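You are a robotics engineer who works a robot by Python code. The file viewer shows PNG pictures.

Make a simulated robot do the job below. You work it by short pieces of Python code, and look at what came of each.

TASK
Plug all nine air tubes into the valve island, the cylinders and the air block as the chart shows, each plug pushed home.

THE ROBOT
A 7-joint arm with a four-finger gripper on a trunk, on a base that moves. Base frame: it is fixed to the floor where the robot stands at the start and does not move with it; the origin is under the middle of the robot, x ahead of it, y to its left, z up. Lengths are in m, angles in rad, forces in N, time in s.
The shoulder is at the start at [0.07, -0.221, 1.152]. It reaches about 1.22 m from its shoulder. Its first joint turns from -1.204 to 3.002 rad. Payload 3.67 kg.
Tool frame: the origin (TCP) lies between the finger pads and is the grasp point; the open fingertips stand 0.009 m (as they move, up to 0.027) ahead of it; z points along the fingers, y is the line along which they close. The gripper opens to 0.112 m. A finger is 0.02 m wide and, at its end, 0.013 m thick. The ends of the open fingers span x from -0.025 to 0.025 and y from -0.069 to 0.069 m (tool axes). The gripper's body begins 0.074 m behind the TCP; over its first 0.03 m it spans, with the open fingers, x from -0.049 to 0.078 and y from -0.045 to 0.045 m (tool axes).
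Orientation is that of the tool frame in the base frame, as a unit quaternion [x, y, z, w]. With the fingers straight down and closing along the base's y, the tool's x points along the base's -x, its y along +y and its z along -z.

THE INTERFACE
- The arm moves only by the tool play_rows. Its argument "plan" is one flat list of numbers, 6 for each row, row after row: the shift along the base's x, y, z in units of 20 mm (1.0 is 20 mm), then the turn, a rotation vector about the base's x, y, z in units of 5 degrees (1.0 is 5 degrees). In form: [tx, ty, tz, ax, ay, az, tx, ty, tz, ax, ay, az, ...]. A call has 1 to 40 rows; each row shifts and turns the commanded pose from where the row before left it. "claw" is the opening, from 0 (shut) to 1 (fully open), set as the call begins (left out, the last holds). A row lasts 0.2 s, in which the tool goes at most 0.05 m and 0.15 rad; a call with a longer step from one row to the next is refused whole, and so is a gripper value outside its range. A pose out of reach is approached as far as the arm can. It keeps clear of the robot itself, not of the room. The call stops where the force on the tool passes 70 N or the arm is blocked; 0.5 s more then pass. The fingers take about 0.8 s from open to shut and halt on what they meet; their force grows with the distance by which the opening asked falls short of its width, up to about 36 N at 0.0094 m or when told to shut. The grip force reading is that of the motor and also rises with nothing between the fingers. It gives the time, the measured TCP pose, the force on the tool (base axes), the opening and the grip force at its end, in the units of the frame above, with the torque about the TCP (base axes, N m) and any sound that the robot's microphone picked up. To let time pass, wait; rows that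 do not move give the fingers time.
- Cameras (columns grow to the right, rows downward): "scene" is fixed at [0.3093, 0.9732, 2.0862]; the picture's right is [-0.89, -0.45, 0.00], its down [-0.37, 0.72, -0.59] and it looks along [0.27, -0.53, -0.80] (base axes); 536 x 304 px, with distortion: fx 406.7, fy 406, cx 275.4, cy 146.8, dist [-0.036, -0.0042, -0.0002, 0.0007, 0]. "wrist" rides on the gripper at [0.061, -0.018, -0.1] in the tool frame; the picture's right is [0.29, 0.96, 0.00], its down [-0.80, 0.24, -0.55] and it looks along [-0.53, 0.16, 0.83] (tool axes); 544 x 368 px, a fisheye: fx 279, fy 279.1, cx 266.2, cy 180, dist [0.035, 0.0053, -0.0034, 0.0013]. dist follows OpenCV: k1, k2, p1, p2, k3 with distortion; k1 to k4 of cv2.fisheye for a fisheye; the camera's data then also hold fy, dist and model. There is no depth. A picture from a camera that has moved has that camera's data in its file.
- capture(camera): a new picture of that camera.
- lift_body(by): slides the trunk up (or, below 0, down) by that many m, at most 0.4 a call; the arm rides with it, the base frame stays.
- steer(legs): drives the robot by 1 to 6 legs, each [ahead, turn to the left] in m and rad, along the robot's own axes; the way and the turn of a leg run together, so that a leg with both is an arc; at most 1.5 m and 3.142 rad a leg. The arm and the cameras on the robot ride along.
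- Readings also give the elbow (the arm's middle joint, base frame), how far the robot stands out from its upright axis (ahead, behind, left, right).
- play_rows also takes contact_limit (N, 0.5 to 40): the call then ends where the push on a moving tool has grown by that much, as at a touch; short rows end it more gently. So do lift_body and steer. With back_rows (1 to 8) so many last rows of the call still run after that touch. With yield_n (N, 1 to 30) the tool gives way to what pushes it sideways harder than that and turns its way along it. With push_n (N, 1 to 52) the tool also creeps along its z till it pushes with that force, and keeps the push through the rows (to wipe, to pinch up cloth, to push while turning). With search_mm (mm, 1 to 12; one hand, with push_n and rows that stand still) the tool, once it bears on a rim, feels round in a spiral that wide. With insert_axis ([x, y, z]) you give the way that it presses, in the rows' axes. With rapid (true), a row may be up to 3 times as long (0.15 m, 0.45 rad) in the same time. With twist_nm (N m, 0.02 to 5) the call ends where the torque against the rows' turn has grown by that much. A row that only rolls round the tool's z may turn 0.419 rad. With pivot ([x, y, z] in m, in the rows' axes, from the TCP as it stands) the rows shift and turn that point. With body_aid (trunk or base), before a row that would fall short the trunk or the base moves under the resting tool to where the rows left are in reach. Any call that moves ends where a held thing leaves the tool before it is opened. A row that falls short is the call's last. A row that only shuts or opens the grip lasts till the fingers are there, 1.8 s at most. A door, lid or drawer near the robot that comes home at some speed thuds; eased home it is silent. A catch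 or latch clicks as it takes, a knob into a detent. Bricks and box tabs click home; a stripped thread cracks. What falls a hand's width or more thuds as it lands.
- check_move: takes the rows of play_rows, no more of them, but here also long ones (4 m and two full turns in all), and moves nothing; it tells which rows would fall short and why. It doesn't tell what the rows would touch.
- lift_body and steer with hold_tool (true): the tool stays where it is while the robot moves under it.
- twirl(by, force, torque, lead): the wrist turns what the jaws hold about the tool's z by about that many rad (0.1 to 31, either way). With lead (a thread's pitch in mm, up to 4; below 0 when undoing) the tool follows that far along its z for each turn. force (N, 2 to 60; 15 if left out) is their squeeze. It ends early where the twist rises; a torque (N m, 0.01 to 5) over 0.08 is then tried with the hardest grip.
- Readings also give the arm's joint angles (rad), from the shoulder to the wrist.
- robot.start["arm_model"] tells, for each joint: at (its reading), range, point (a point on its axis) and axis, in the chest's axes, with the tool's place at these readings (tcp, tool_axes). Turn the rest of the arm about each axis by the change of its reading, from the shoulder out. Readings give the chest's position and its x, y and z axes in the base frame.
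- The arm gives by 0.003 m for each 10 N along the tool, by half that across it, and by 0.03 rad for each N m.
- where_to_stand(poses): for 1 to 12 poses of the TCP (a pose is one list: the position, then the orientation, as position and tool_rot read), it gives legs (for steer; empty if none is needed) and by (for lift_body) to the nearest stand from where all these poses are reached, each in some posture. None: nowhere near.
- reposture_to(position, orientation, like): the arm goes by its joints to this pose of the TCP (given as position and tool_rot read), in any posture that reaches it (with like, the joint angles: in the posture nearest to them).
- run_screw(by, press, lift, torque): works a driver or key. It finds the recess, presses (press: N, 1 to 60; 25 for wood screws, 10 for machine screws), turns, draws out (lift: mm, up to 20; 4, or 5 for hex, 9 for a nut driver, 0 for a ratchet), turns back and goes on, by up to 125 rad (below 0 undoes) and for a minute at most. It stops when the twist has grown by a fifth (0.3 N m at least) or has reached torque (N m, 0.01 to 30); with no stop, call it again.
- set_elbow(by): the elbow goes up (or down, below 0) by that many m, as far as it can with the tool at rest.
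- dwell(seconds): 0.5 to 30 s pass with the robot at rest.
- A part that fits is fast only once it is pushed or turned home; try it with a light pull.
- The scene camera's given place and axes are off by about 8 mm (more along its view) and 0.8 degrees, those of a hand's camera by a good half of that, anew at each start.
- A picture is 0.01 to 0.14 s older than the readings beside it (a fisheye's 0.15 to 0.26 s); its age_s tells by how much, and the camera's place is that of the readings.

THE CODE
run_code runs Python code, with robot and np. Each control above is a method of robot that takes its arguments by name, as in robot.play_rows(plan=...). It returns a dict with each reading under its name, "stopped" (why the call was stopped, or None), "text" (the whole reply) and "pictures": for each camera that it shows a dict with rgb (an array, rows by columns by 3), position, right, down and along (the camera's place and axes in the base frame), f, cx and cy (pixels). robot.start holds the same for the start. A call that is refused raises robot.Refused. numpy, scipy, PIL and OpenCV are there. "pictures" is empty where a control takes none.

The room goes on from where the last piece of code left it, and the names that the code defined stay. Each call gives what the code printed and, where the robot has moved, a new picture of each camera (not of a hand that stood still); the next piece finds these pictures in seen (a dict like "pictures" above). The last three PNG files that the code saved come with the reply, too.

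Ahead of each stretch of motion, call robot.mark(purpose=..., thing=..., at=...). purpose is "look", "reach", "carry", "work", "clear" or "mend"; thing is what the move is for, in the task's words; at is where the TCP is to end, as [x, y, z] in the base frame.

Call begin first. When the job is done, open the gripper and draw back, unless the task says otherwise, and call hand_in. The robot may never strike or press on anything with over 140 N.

Request:
begin()

```text
The code runs in /workdir/runs/start0.
time_s: 0.0
position: [0.2787, 0.3417, 1.1064]
tool_rot: [0.0, 1.0, 0.0, 0.001]
force: [-0.4, 0.3, 0.0]
wrist_torque: [-0.02, -0.01, -0.02]
opening: 0.1118
grasp_force: 0.0
joint angles: [2.046, -0.216, 1.695, 1.943, 2.011, 1.419, -0.988]
elbow: [0.5122, -0.0763, 1.3861]
trunk travel left (down, up): [-0.6, 0.24]
robot x, y, heading: [0.001, 0.0002, 0.004]
stands out: [0.61, 0.28, 0.42, 0.301]
chest position: [0.0, -0.0003, 1.1515]
chest axes: [[1.0, 0.0, -0.0001], [0.0, 1.0, 0.0], [0.0001, 0.0, 1.0]]
at 0 s; pictures: scene, wrist
```

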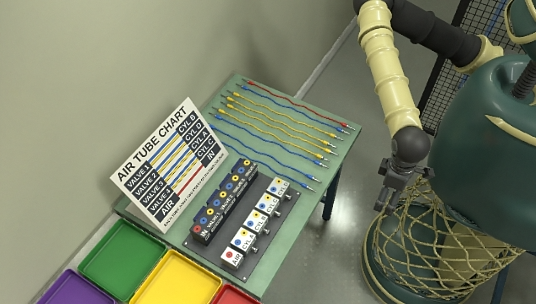

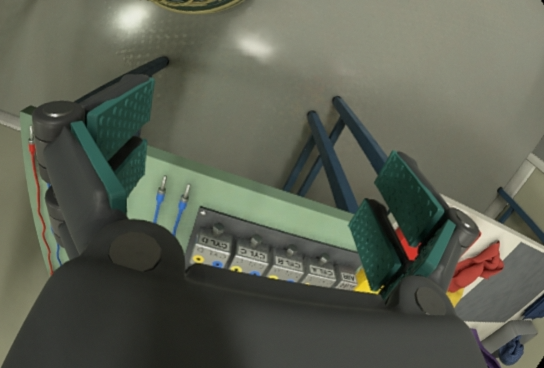

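```python
import cv2, numpy as np
from PIL import Image
print(robot.start.keys())
for k,v in robot.start.items():
    if k not in('pictures','text'): print(k,v)
for c,p in robot.start['pictures'].items():
    print(c,{k:v for k,v in p.items() if k!='rgb'})
s=robot.start['pictures']['scene']['rgb']
Image.fromarray(s[60:304,90:380]).resize((290*5,244*5),Image.LANCZOS).save('a.png')
import os; print(os.getcwd(), os.listdir('.'))
print([m for m in dir(robot) if not m.startswith('_')])
```

```text
dict_keys(['stopped', 'text', 'time_s', 'position', 'tool_rot', 'force', 'wrist_torque', 'opening', 'grasp_force', 'joint angles', 'elbow', 'trunk travel left (down, up)', 'robot x, y, heading', 'stands out', 'chest position', 'chest axes', 'pictures', 'arm_model'])
stopped None
time_s 0.0
position [0.2787, 0.3417, 1.1064]
tool_rot [0.0, 1.0, 0.0, 0.001]
force [-0.4, 0.3, 0.0]
wrist_torque [-0.02, -0.01, -0.02]
opening 0.1118
grasp_force 0.0
joint angles [2.046, -0.216, 1.695, 1.943, 2.011, 1.419, -0.988]
elbow [0.5122, -0.0763, 1.3861]
trunk travel left (down, up) [-0.6, 0.24]
robot x, y, heading [0.001, 0.0002, 0.004]
stands out [0.61, 0.28, 0.42, 0.301]
chest position [0.0, -0.0003, 1.1515]
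chest axes [[1.0, 0.0, -0.0001], [0.0, 1.0, 0.0], [0.0001, 0.0, 1.0]]
arm_model {'at': [2.04553, -0.21625, 1.69471, 1.94273, 2.0101, 1.41965, -0.98733], 'range': [[-1.15192, 2.96706], [-0.40143, 2.56563], [-2.56563, 2.56563], [0.03491, 2.51327], [-2.86234, 2.86234], [-2.00713, 2.00713], [-3.00197, 3.00197]], 'point': [[0.0698, -0.1362, 0.0001], [0.0698, -0.2215, 0.0001], [0.2053, -0.188, 0.0698], [0.5125, -0.0745, 0.2328], [0.4552, 0.0724, 0.225], [0.2774, 0.3417, 0.1758], [0.2774, 0.3417, 0.1208]], 'axis': [[0.0, -1.0, 0.0], [0.4572, 0.0, -0.8893], [0.8686, 0.2146, 0.4466], [-0.4302, -0.1206, 0.8947], [-0.5447, 0.825, -0.1506], [-0.8345, -0.551, -0.0002], [0.0002, 0.0, -1.0]], 'slides': [False, False, False, False, False, False, False], 'tcp': [0.2775, 0.3417, -0.0457], 'tool_axes': [[-1.0, -0.0001, -0.0002], [-0.0001, 1.0, 0.0], [0.0002, 0.0, -1.0]]}
scene {'position': array([0.3093, 0.9732, 2.0862]), 'right': array([-0.8911, -0.4539,  0.    ]), 'down': array([-0.3653,  0.7172, -0.5934]), 'along': array([ 0.2693, -0.5287, -0.8049]), 'f': 406.7, 'cx': 275.4, 'cy': 146.8, 'fy': 406.0, 'dist': array([-0.036 , -0.0042, -0.0002,  0.0007,  0.    ]), 'model': 'radial', 'age_s': 0.045}
wrist {'position': array([0.2164, 0.3227, 1.2061]), 'right': array([-2.878e-01,  9.577e-01,  1.000e-04]), 'down': array([0.7975, 0.2395, 0.5537]), 'along': array([ 0.5303,  0.1595, -0.8327]), 'f': 279.0, 'cx': 266.2, 'cy': 180.0, 'fy': 279.1, 'dist': array([ 0.035 ,  0.0053, -0.0034,  0.0013]), 'model': 'fisheye', 'age_s': 0.17}
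/workdir/runs/start0 ['now.json', '.link', '.new', 'a.png', '.mark', '.shown', 'printed.txt', 'pics']
['Refused', 'start']
at 0 s; pictures: a.png
```

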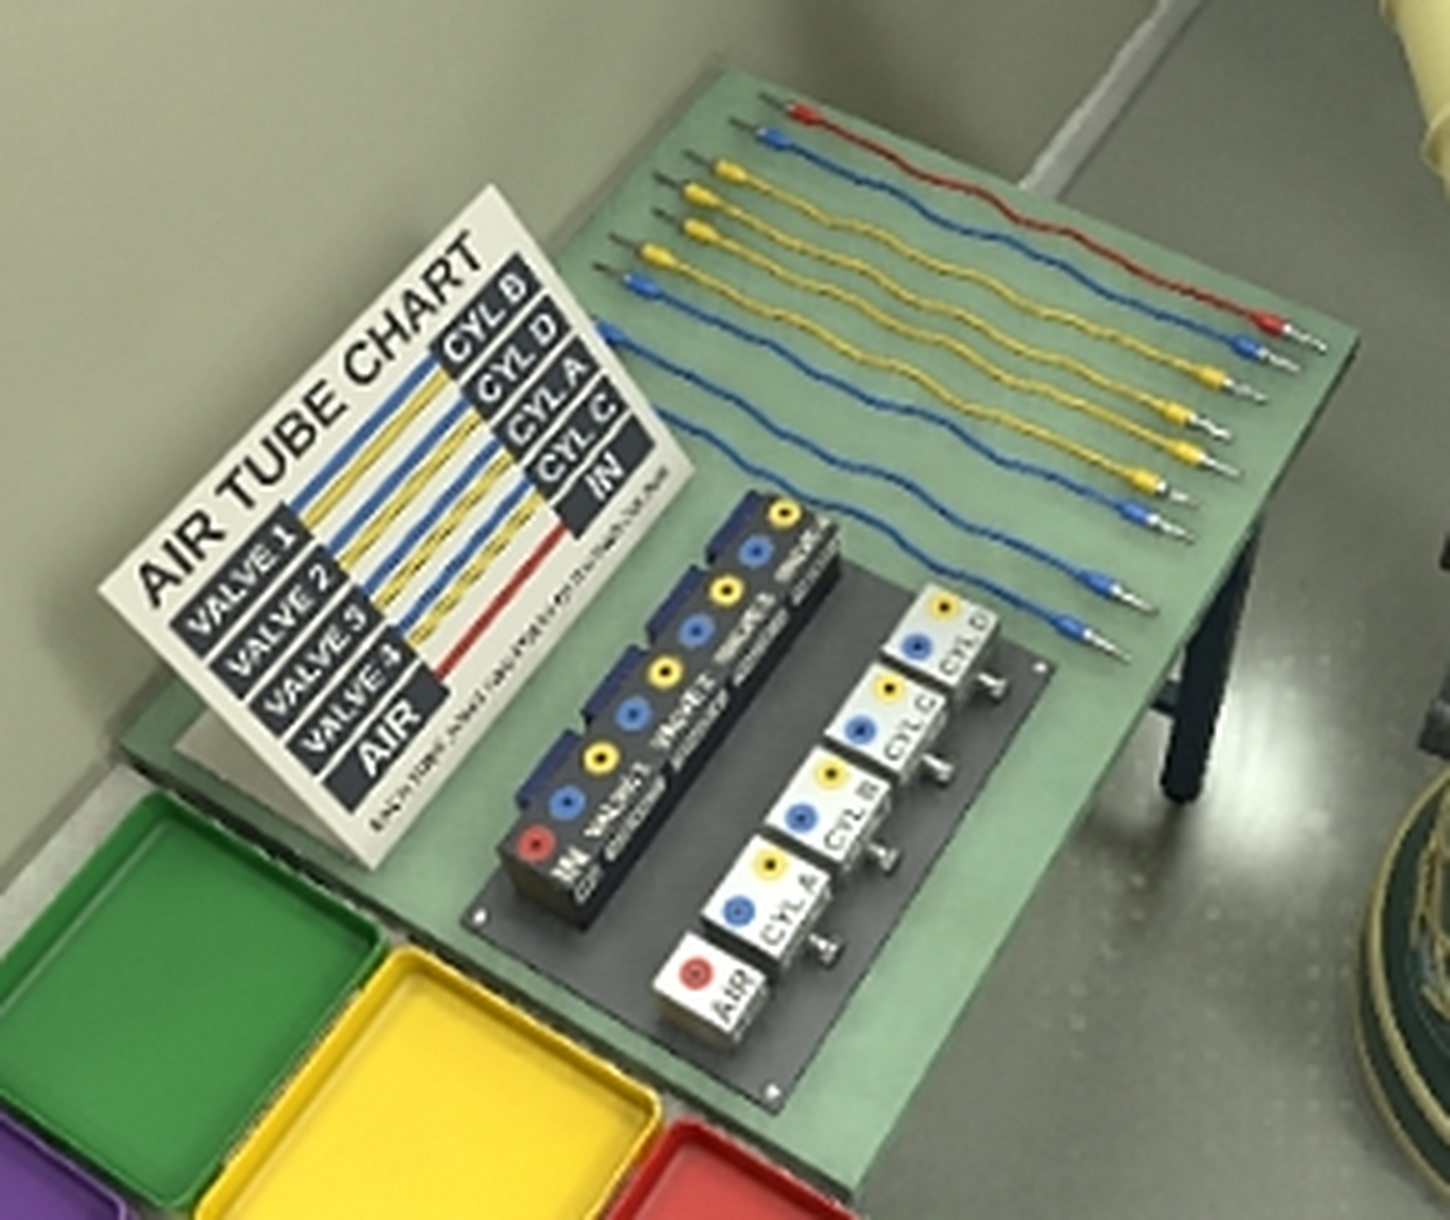

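```python
from scipy.spatial.transform import Rotation as Rot
from scipy.optimize import least_squares
np.set_printoptions(precision=4,suppress=True,linewidth=150)
def cap(cam,n=1):
    ims=[]
    for i in range(n):
        r=robot.capture(camera=cam)
        p=r['pictures'][cam]; ims.append(p['rgb'].astype(float))
    p=dict(p); p['rgb']=np.mean(ims,0).round().astype(np.uint8); p['f32']=np.mean(ims,0)
    return p
def Rc(p): return np.stack([p['right'],p['down'],p['along']],1)
def K(p): return np.array([[p['f'],0,p['cx']],[0,p['fy'],p['cy']],[0,0,1.]])
def ray(p,uv):
    uv=np.array(uv,float).reshape(-1,1,2)
    if p['model']=='fisheye': n=cv2.fisheye.undistortPoints(uv,K(p),np.array(p['dist'],float))
    else: n=cv2.undistortPoints(uv,K(p),np.array(p['dist'],float))
    n=n.reshape(-1,2); d=np.c_[n,np.ones(len(n))]@Rc(p).T
    return d/np.linalg.norm(d,axis=1,keepdims=True)
def proj(p,X):
    X=np.array(X,float).reshape(-1,3); c=(X-p['position'])@Rc(p)
    if p['model']=='fisheye':
        r=np.hypot(c[:,0],c[:,1]); th=np.arctan2(r,c[:,2]); k=p['dist']
        td=th*(1+k[0]*th**2+k[1]*th**4+k[2]*th**6+k[3]*th**8); s=td/np.maximum(r,1e-12)
        return np.c_[p['f']*c[:,0]*s+p['cx'],p['fy']*c[:,1]*s+p['cy']]
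    u,_=cv2.projectPoints(c,np.zeros(3),np.zeros(3),K(p),np.array(p['dist'],float)); return u.reshape(-1,2)
def onz(p,uv,z):
    d=ray(p,uv); return p['position']+d*((z-p['position'][2])/d[:,2])[:,None]
def tri(obs):
    A=np.zeros((3,3));b=np.zeros(3)
    for p,uv in obs:
        d=ray(p,uv)[0]; M=np.eye(3)-np.outer(d,d); A+=M;b+=M@p['position']
    X=np.linalg.solve(A,b); return X,[proj(p,X)[0]-uv for p,uv in obs]
def crop(p,x0,y0,x1,y1,s,name,pts=None):
    im=p['rgb'] if isinstance(p,dict) else p
    o=cv2.resize(im[y0:y1,x0:x1],None,fx=s,fy=s,interpolation=cv2.INTER_CUBIC).copy()
    st=10 if s>=5 else 20
    for x in range((x0//st+1)*st,x1,st):
        X=int((x-x0+.5)*s); cv2.line(o,(X,0),(X,6),(255,0,255),1); cv2.putText(o,str(x),(X-12,17),0,.38,(255,0,255),1)
    for y in range((y0//st+1)*st,y1,st):
        Y=int((y-y0+.5)*s); cv2.line(o,(0,Y),(6,Y),(255,0,255),1); cv2.putText(o,str(y),(8,Y+4),0,.38,(255,0,255),1)
    if pts is not None:
        for u,v in pts: cv2.drawMarker(o,(int((u-x0+.5)*s),int((v-y0+.5)*s)),(0,255,255),cv2.MARKER_CROSS,9,1)
    if name: Image.fromarray(o).save(name)
    return o
S0=cap('scene',12); W0=cap('wrist',8)
crop(S0,100,85,240,245,8,'a.png')
crop(S0,180,60,370,295,6,'b.png')
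crop(W0,0,100,400,310,4,'c.png')
print(robot.capture(camera='scene')['text'])
```

```text
taken
at 0 s; pictures: a.png, b.png, c.png
```

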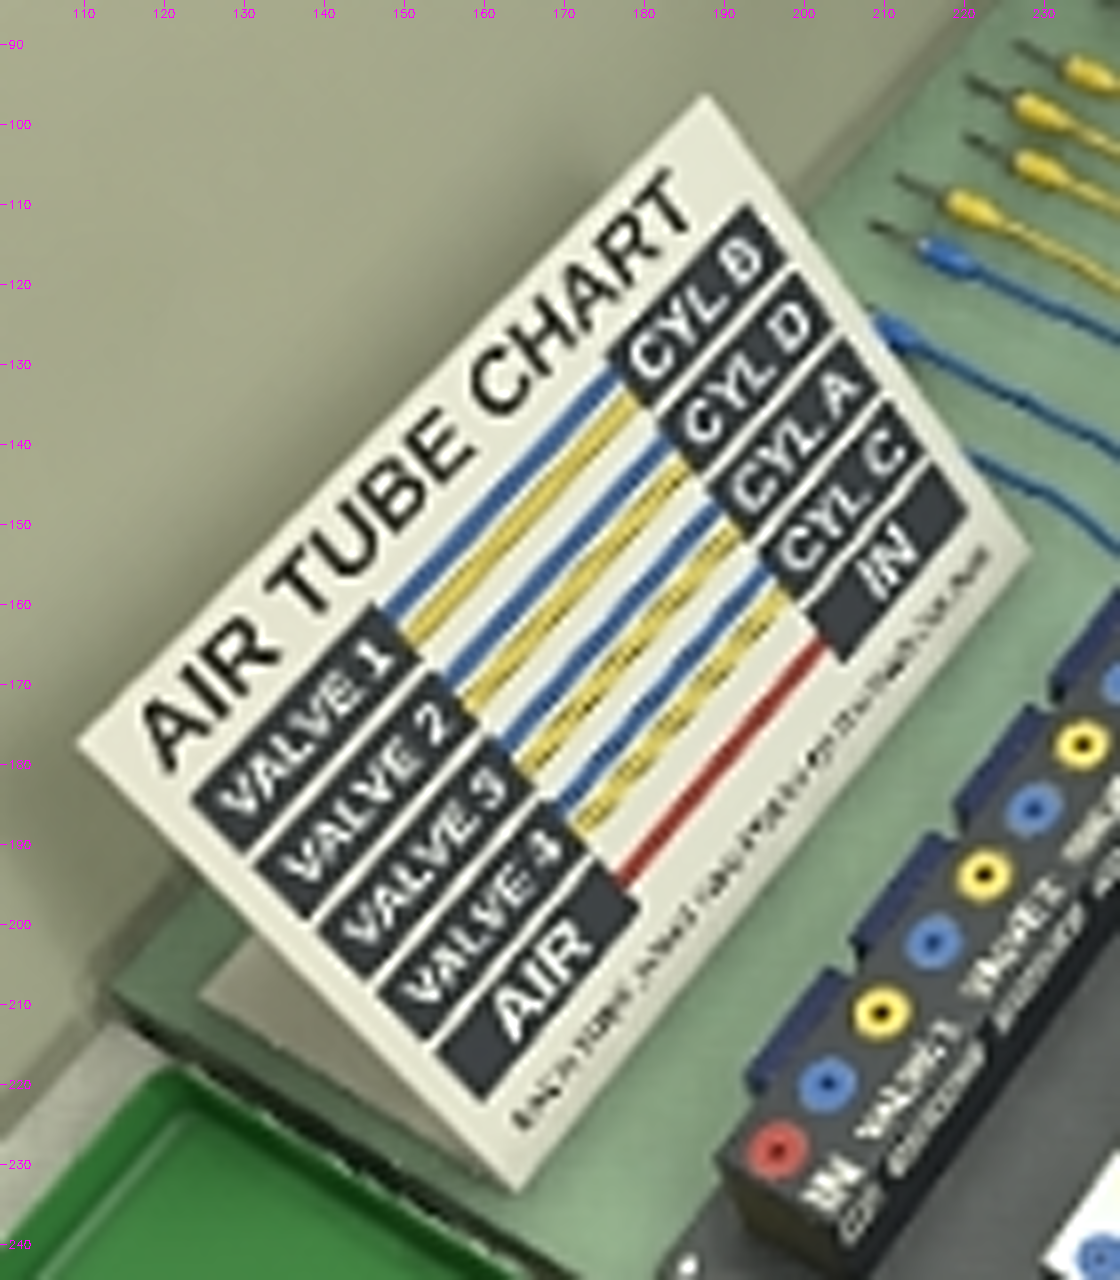

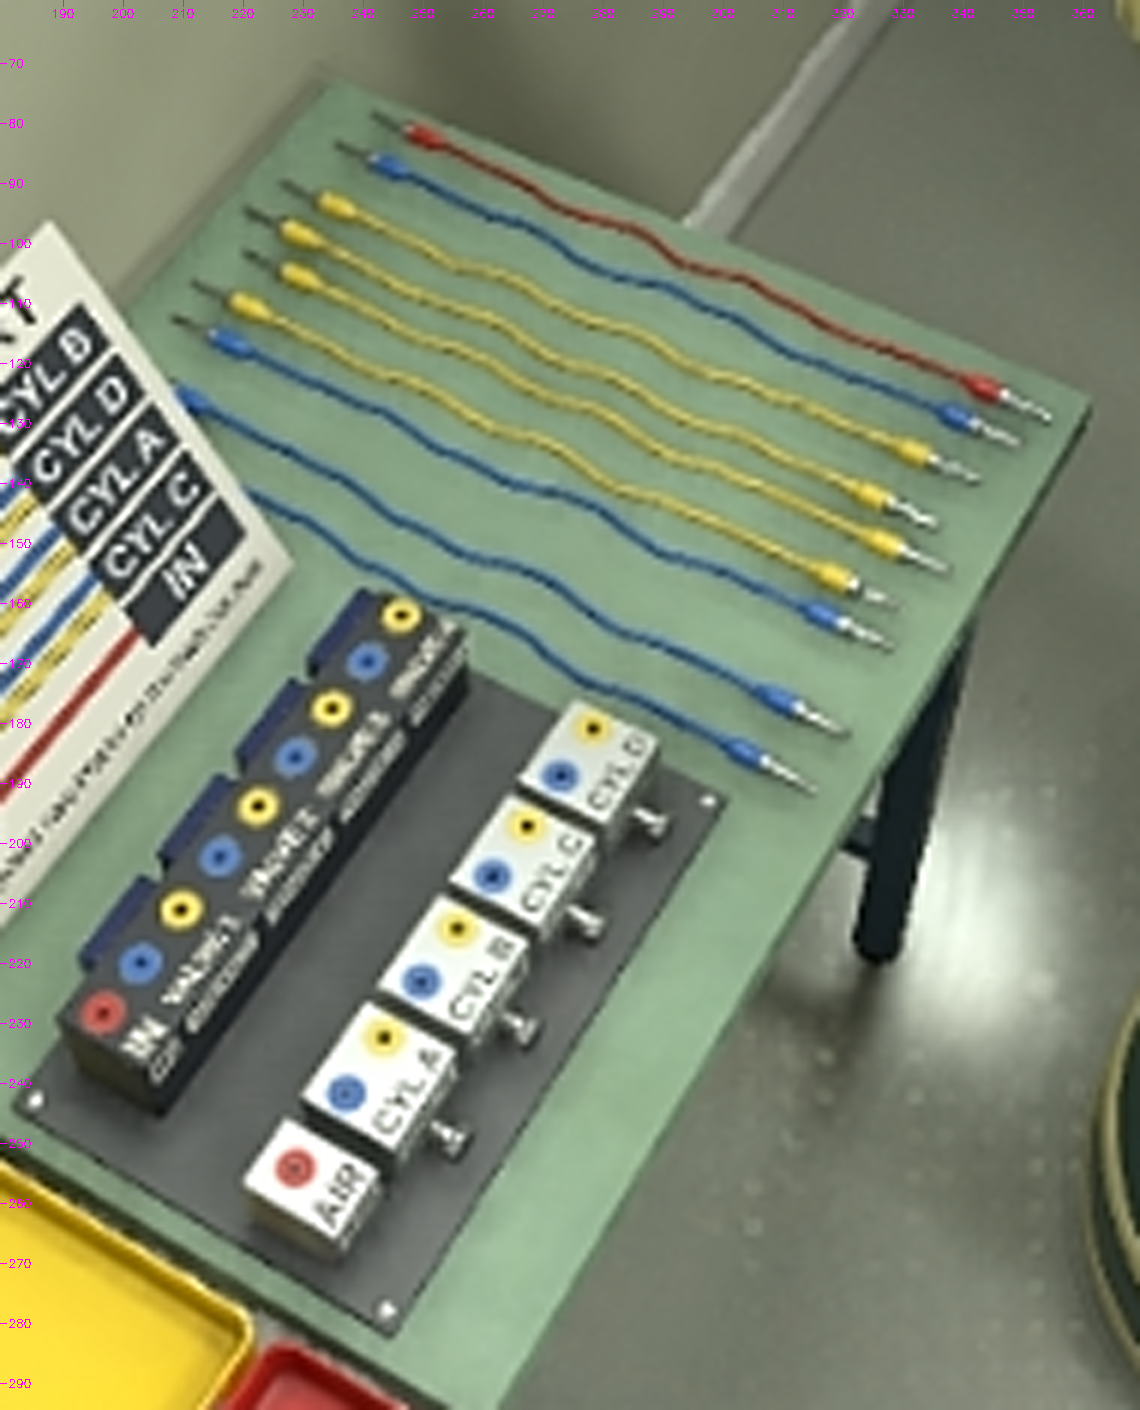

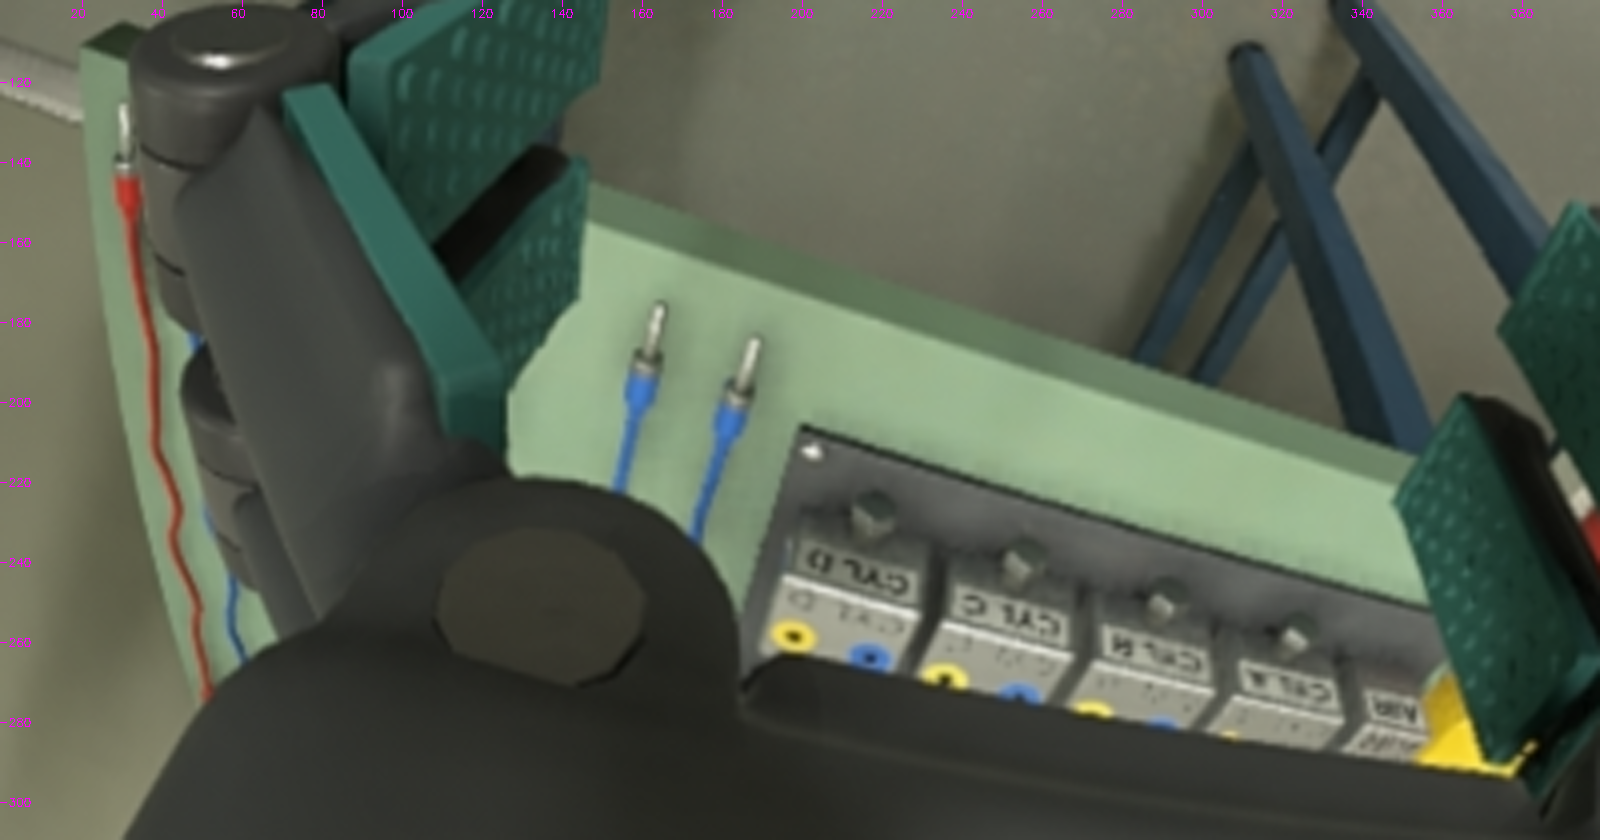

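```python
def cb(x,y): return np.array([180+x/6-.5,60+y/6-.5])
def cc(x,y): return np.array([x/4-.5,100+y/4-.5])
for n,a,b in [('screw',cb(708,801),cc(811,451)),('Dy',cb(593,728),cc(793,636)),('Db',cb(561,776),cc(870,657)),('Cy',cb(527,826),cc(945,680)),
  ('tip9',cb(814,792),cc(755,338)),('tip8',cb(848,735),cc(661,303)),('tipR',cb(1051,417),cc(124,104)),('corner',cb(1091,402),cc(81,47))]:
    print(n,*tri([(S0,a),(W0,b)]))
```

```text
screw [0.5636 0.2998 0.8281] [array([0.2657, 1.9853]), array([-3.2411,  1.9859])]
Dy [0.6351 0.3109 0.876 ] [array([0.036 , 1.6377]), array([-2.6011,  1.431 ])]
Db [0.6364 0.3483 0.8772] [array([0.1143, 1.6235]), array([-2.4895,  1.4787])]
Cy [0.6385 0.3858 0.8792] [array([0.1514, 1.3563]), array([-1.9999,  1.2632])]
tip9 [0.51   0.2658 0.8271] [array([0.3274, 2.1554]), array([-3.7874,  2.3058])]
tip8 [0.5077 0.2206 0.8239] [array([0.2142, 2.6203]), array([-4.7646,  2.579 ])]
tipR [ 0.4966 -0.1003  0.7848] [array([-1.1091,  1.6915]), array([-3.7398, -0.2784])]
corner [ 0.4792 -0.1431  0.7673] [array([-0.9183,  1.1722]), array([-2.6536, -0.4553])]
at 0 s; pictures: none, as the robot has not moved
```

```python
pp={'IN':(103,1013),'1b':(141,963),'1y':(180,909),'2b':(220,857),'2y':(258,806),'3b':(296,757),'3y':(332,708),'4b':(367,662),'4y':(401,615),
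'AIR':(295,1168),'Ab':(345,1093),'Ay':(384,1038),'Bb':(421,982),'By':(457,929),'Cb':(492,876),'Cy':(527,826),'Db':(561,776),'Dy':(593,728)}
for k,v in pp.items(): print(k,onz(S0,cb(*v),0.875)[0])
tips=[(1051,417),(1018,442),(981,479),(938,522),(948,570),(897,604),(893,646),(848,735),(814,792)]
ftips=[(372,116),(336,146),(281,184),(245,211),(244,255),(193,285),(172,319)]
for t in tips: print('near',onz(S0,cb(*t),0.825)[0])
for t in ftips: print('far',onz(S0,cb(*t),0.825)[0])
for t in [(1091,402),(322,72),(497,1409)]: print('bench',onz(S0,cb(*t),0.82)[0])
def ca(x,y): return np.array([100+x/8-.5,85+y/8-.5])
for t in [(1031,548),(517,1192),(200,995),(108,985)]: print('chart foot',onz(S0,ca(*t),0.82)[0])
for z in (0.95,1.0,1.05,1.1):
  print(z,[onz(S0,ca(*t),z)[0] for t in [(705,93),(76,742)]])
def topview(p,z,x0,x1,y0,y1,res,name=None):
    xs=np.arange(x1,x0,-res); ys=np.arange(y1,y0,-res)
    Y,X=np.meshgrid(ys,xs); P=np.c_[X.ravel(),Y.ravel(),np.full(X.size,z)]
    uv=proj(p,P).reshape(X.shape+(2,)).astype(np.float32)
    o=cv2.remap(p['rgb'],uv[...,0],uv[...,1],cv2.INTER_CUBIC).copy()
    st=0.05 if (x1-x0)>0.25 else 0.01
    for x in np.arange(np.ceil(x0/st)*st,x1,st):
        r=int(round((x1-x)/res)); cv2.line(o,(0,r),(8,r),(255,0,255),1); cv2.putText(o,'%.2f'%x,(10,r+4),0,.38,(255,0,255),1)
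    for y in np.arange(np.ceil(y0/st)*st,y1,st):
        c=int(round((y1-y)/res)); cv2.line(o,(c,0),(c,8),(255,0,255),1); cv2.putText(o,'%.2f'%y,(c-14,20),0,.38,(255,0,255),1)
    if name: Image.fromarray(o).save(name)
    return o
topview(S0,0.82,0.4,1.15,-0.2,0.9,0.0008,'a.png');
```

```text
IN [0.7925 0.5854 0.875 ]
1b [0.7904 0.551  0.875 ]
1y [0.7892 0.5133 0.875 ]
2b [0.7867 0.4755 0.875 ]
2y [0.7848 0.4376 0.875 ]
3b [0.7822 0.3998 0.875 ]
3y [0.7805 0.3616 0.875 ]
4b [0.7783 0.3244 0.875 ]
4y [0.7769 0.2859 0.875 ]
AIR [0.6556 0.6132 0.875 ]
Ab [0.6533 0.5655 0.875 ]
Ay [0.6505 0.5289 0.875 ]
Bb [0.6488 0.4912 0.875 ]
By [0.6467 0.4543 0.875 ]
Cb [0.6451 0.4166 0.875 ]
Cy [0.6424 0.3795 0.875 ]
Db [0.6403 0.3417 0.875 ]
Dy [0.6384 0.3045 0.875 ]
near [ 0.4898 -0.0773  0.825 ]
near [ 0.5018 -0.0474  0.825 ]
near [ 0.5123 -0.0075  0.825 ]
near [0.5242 0.0377 0.825 ]
near [0.5044 0.0701 0.825 ]
near [0.5231 0.109  0.825 ]
near [0.5132 0.1394 0.825 ]
near [0.5126 0.2115 0.825 ]
near [0.5149 0.2572 0.825 ]
far [ 1.0332 -0.1192  0.825 ]
far [ 1.0411 -0.0805  0.825 ]
far [ 1.0569 -0.0295  0.825 ]
far [1.0659 0.0049 0.825 ]
far [1.0443 0.0415 0.825 ]
far [1.061  0.0816 0.825 ]
far [1.0571 0.1146 0.825 ]
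bench [ 0.4711 -0.1059  0.82  ]
bench [ 1.0929 -0.1473  0.82  ]
bench [0.5135 0.6609 0.82  ]
chart foot [0.8799 0.2495 0.82  ]
chart foot [0.9015 0.6337 0.82  ]
chart foot [1.0807 0.6218 0.82  ]
chart foot [1.1201 0.6366 0.82  ]
0.95 [array([1.099 , 0.1643, 0.95  ]), array([1.1236, 0.5889, 0.95  ])]
1.0 [array([1.0643, 0.1999, 1.    ]), array([1.0878, 0.6058, 1.    ])]
1.05 [array([1.0295, 0.2355, 1.05  ]), array([1.0519, 0.6227, 1.05  ])]
1.1 [array([0.9948, 0.2711, 1.1   ]), array([1.0161, 0.6396, 1.1   ])]
at 0 s; pictures: a.png
```

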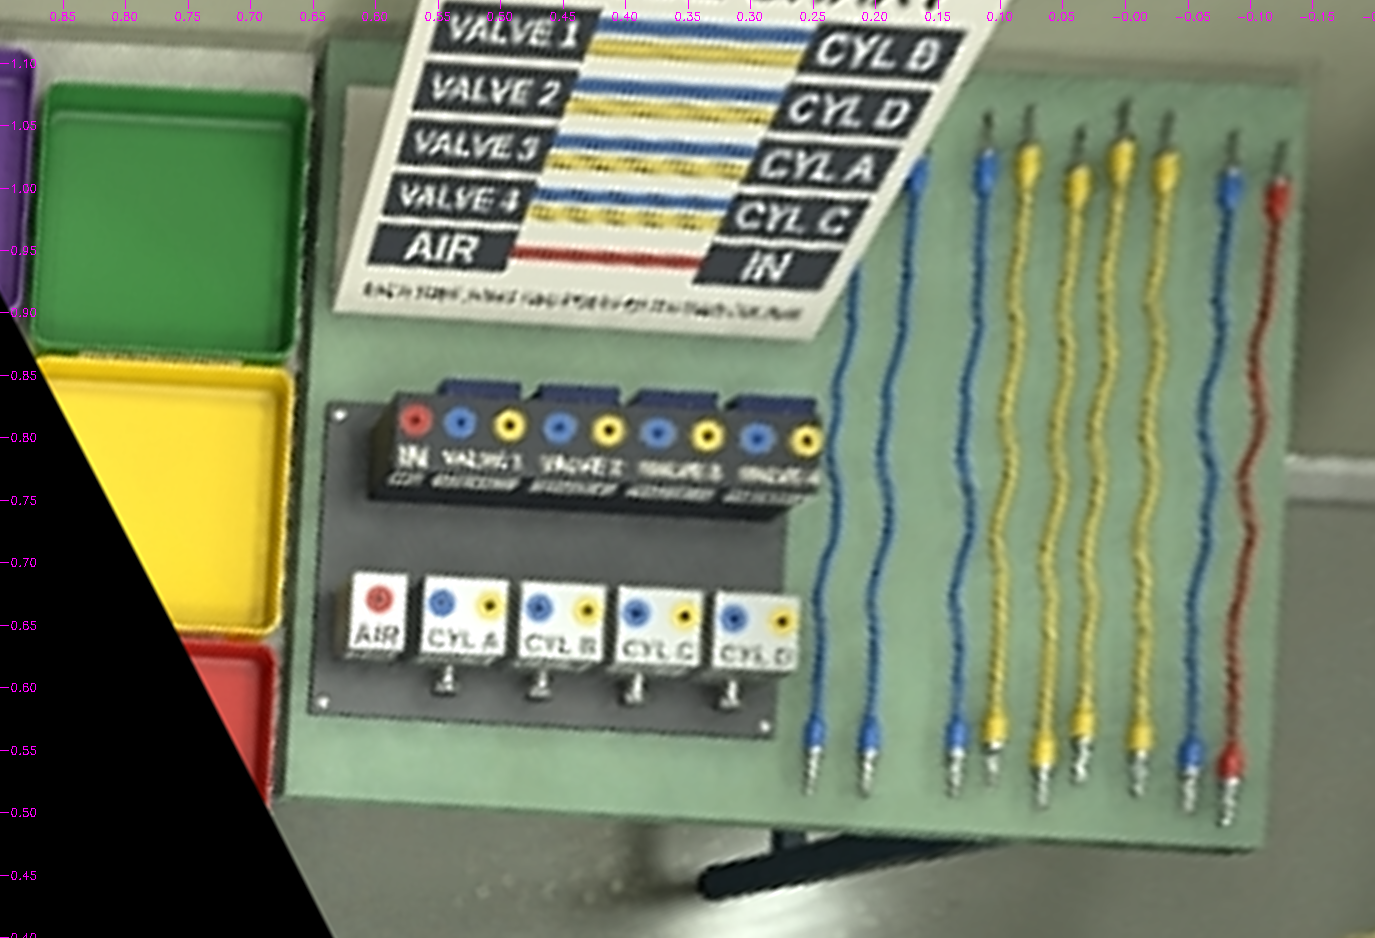

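```python
st=robot.start
def TR(r): return np.array(r['position']),Rot.from_quat(r['tool_rot']).as_matrix()
p0,R0=TR(st)
pts=[]
for y in (-0.056,0.056):
  for x in (-0.025,-0.005,0.005,0.025):
    for z in (0.009,-0.009,-0.027):
        pts.append(p0+R0@np.array([x,y,z]))
uv=proj(W0,pts)
g=dict(W0); g['rgb']=(255*(W0['f32']/255)**0.6).astype(np.uint8)
crop(g,0,40,250,300,5,'a.png',uv); crop(g,300,100,544,340,5,'b.png',uv)
g=dict(S0); g['rgb']=(255*(S0['f32']/255)**0.6).astype(np.uint8)
crop(g,350,100,460,230,9,'c.png',proj(S0,pts+[p0]));
```

```text
at 0 s; pictures: a.png, b.png, c.png
```

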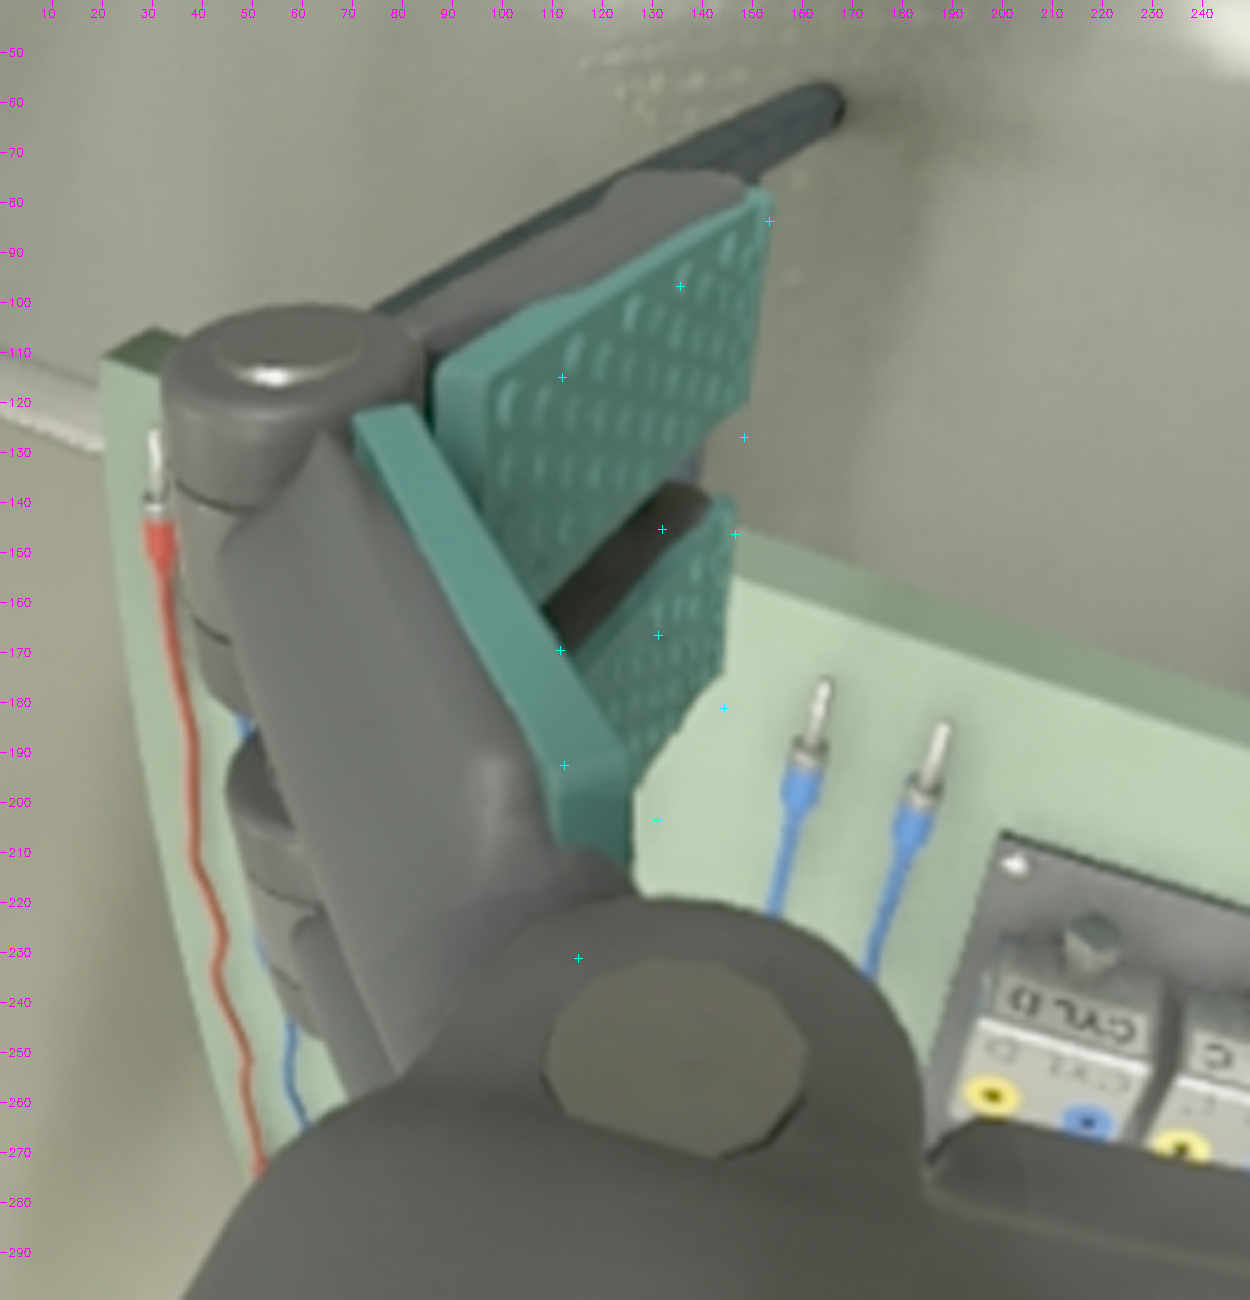

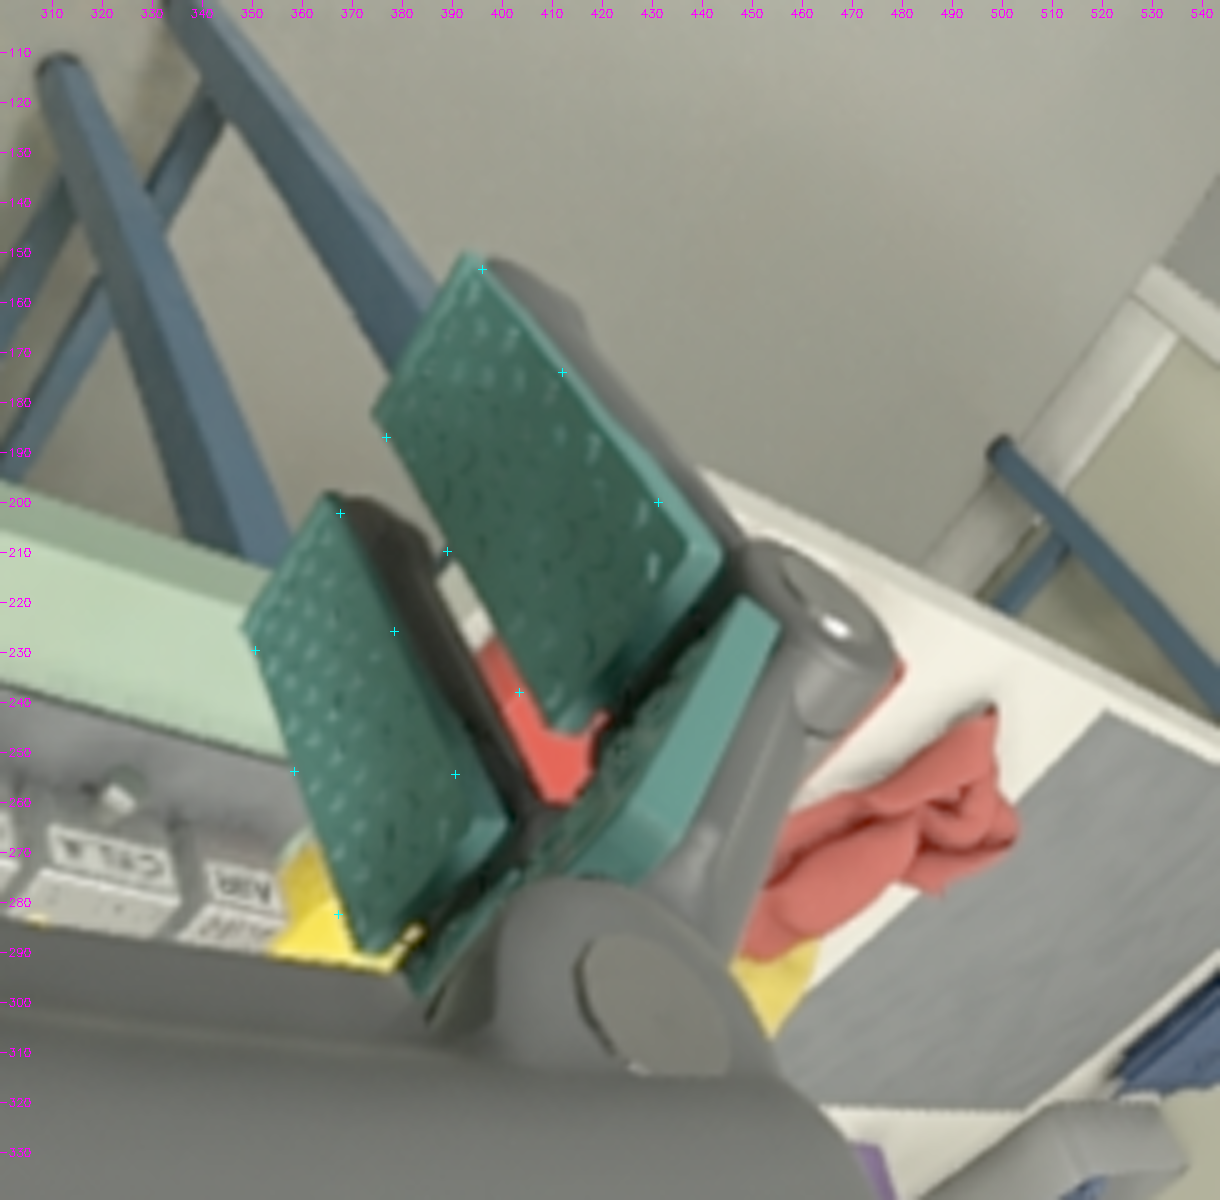

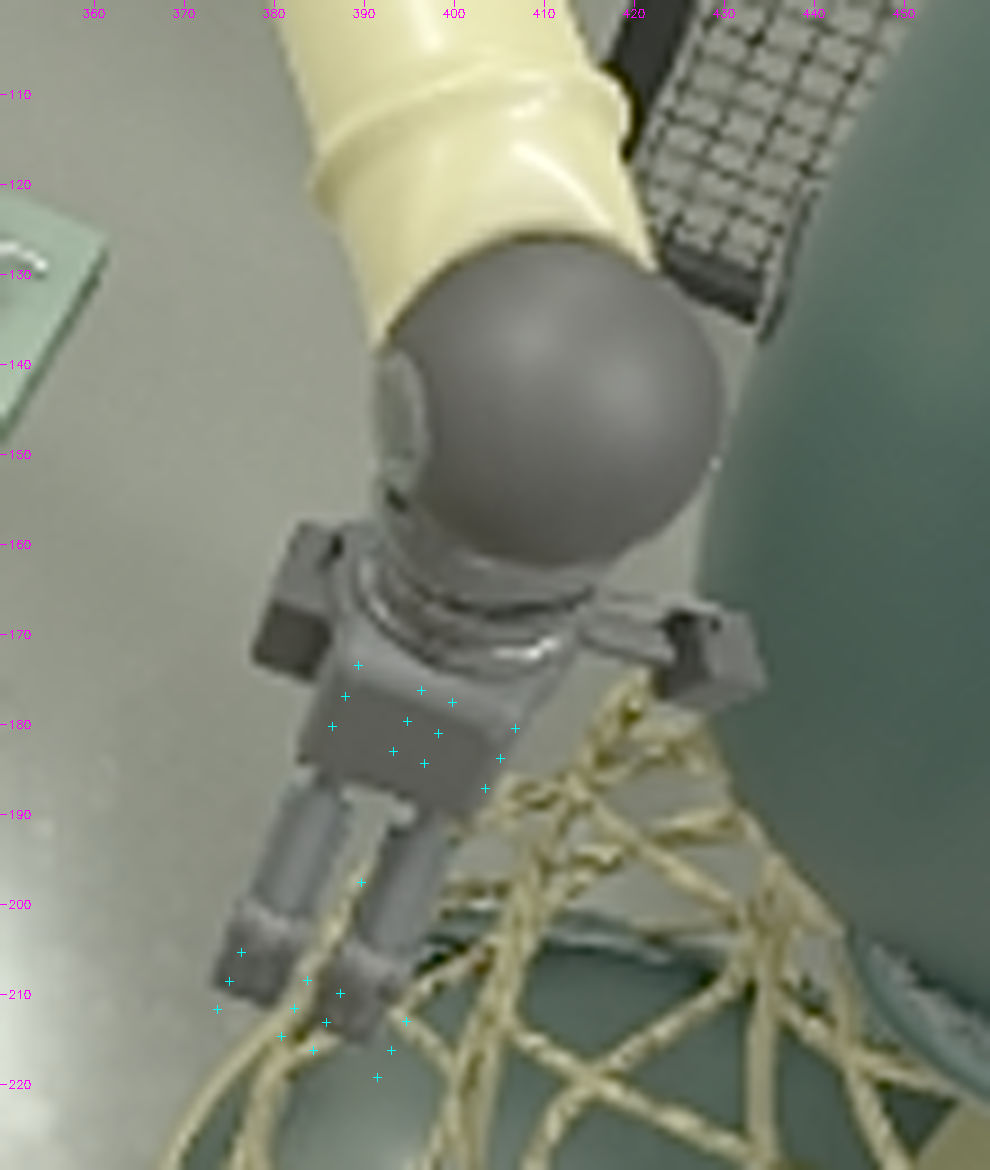

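```python
crop(W0,145,165,205,235,16,'a.png'); crop(S0,185,195,270,275,14,'b.png'); crop(S0,225,150,325,215,12,'c.png');
```

```text
at 0 s; pictures: a.png, b.png, c.png
```

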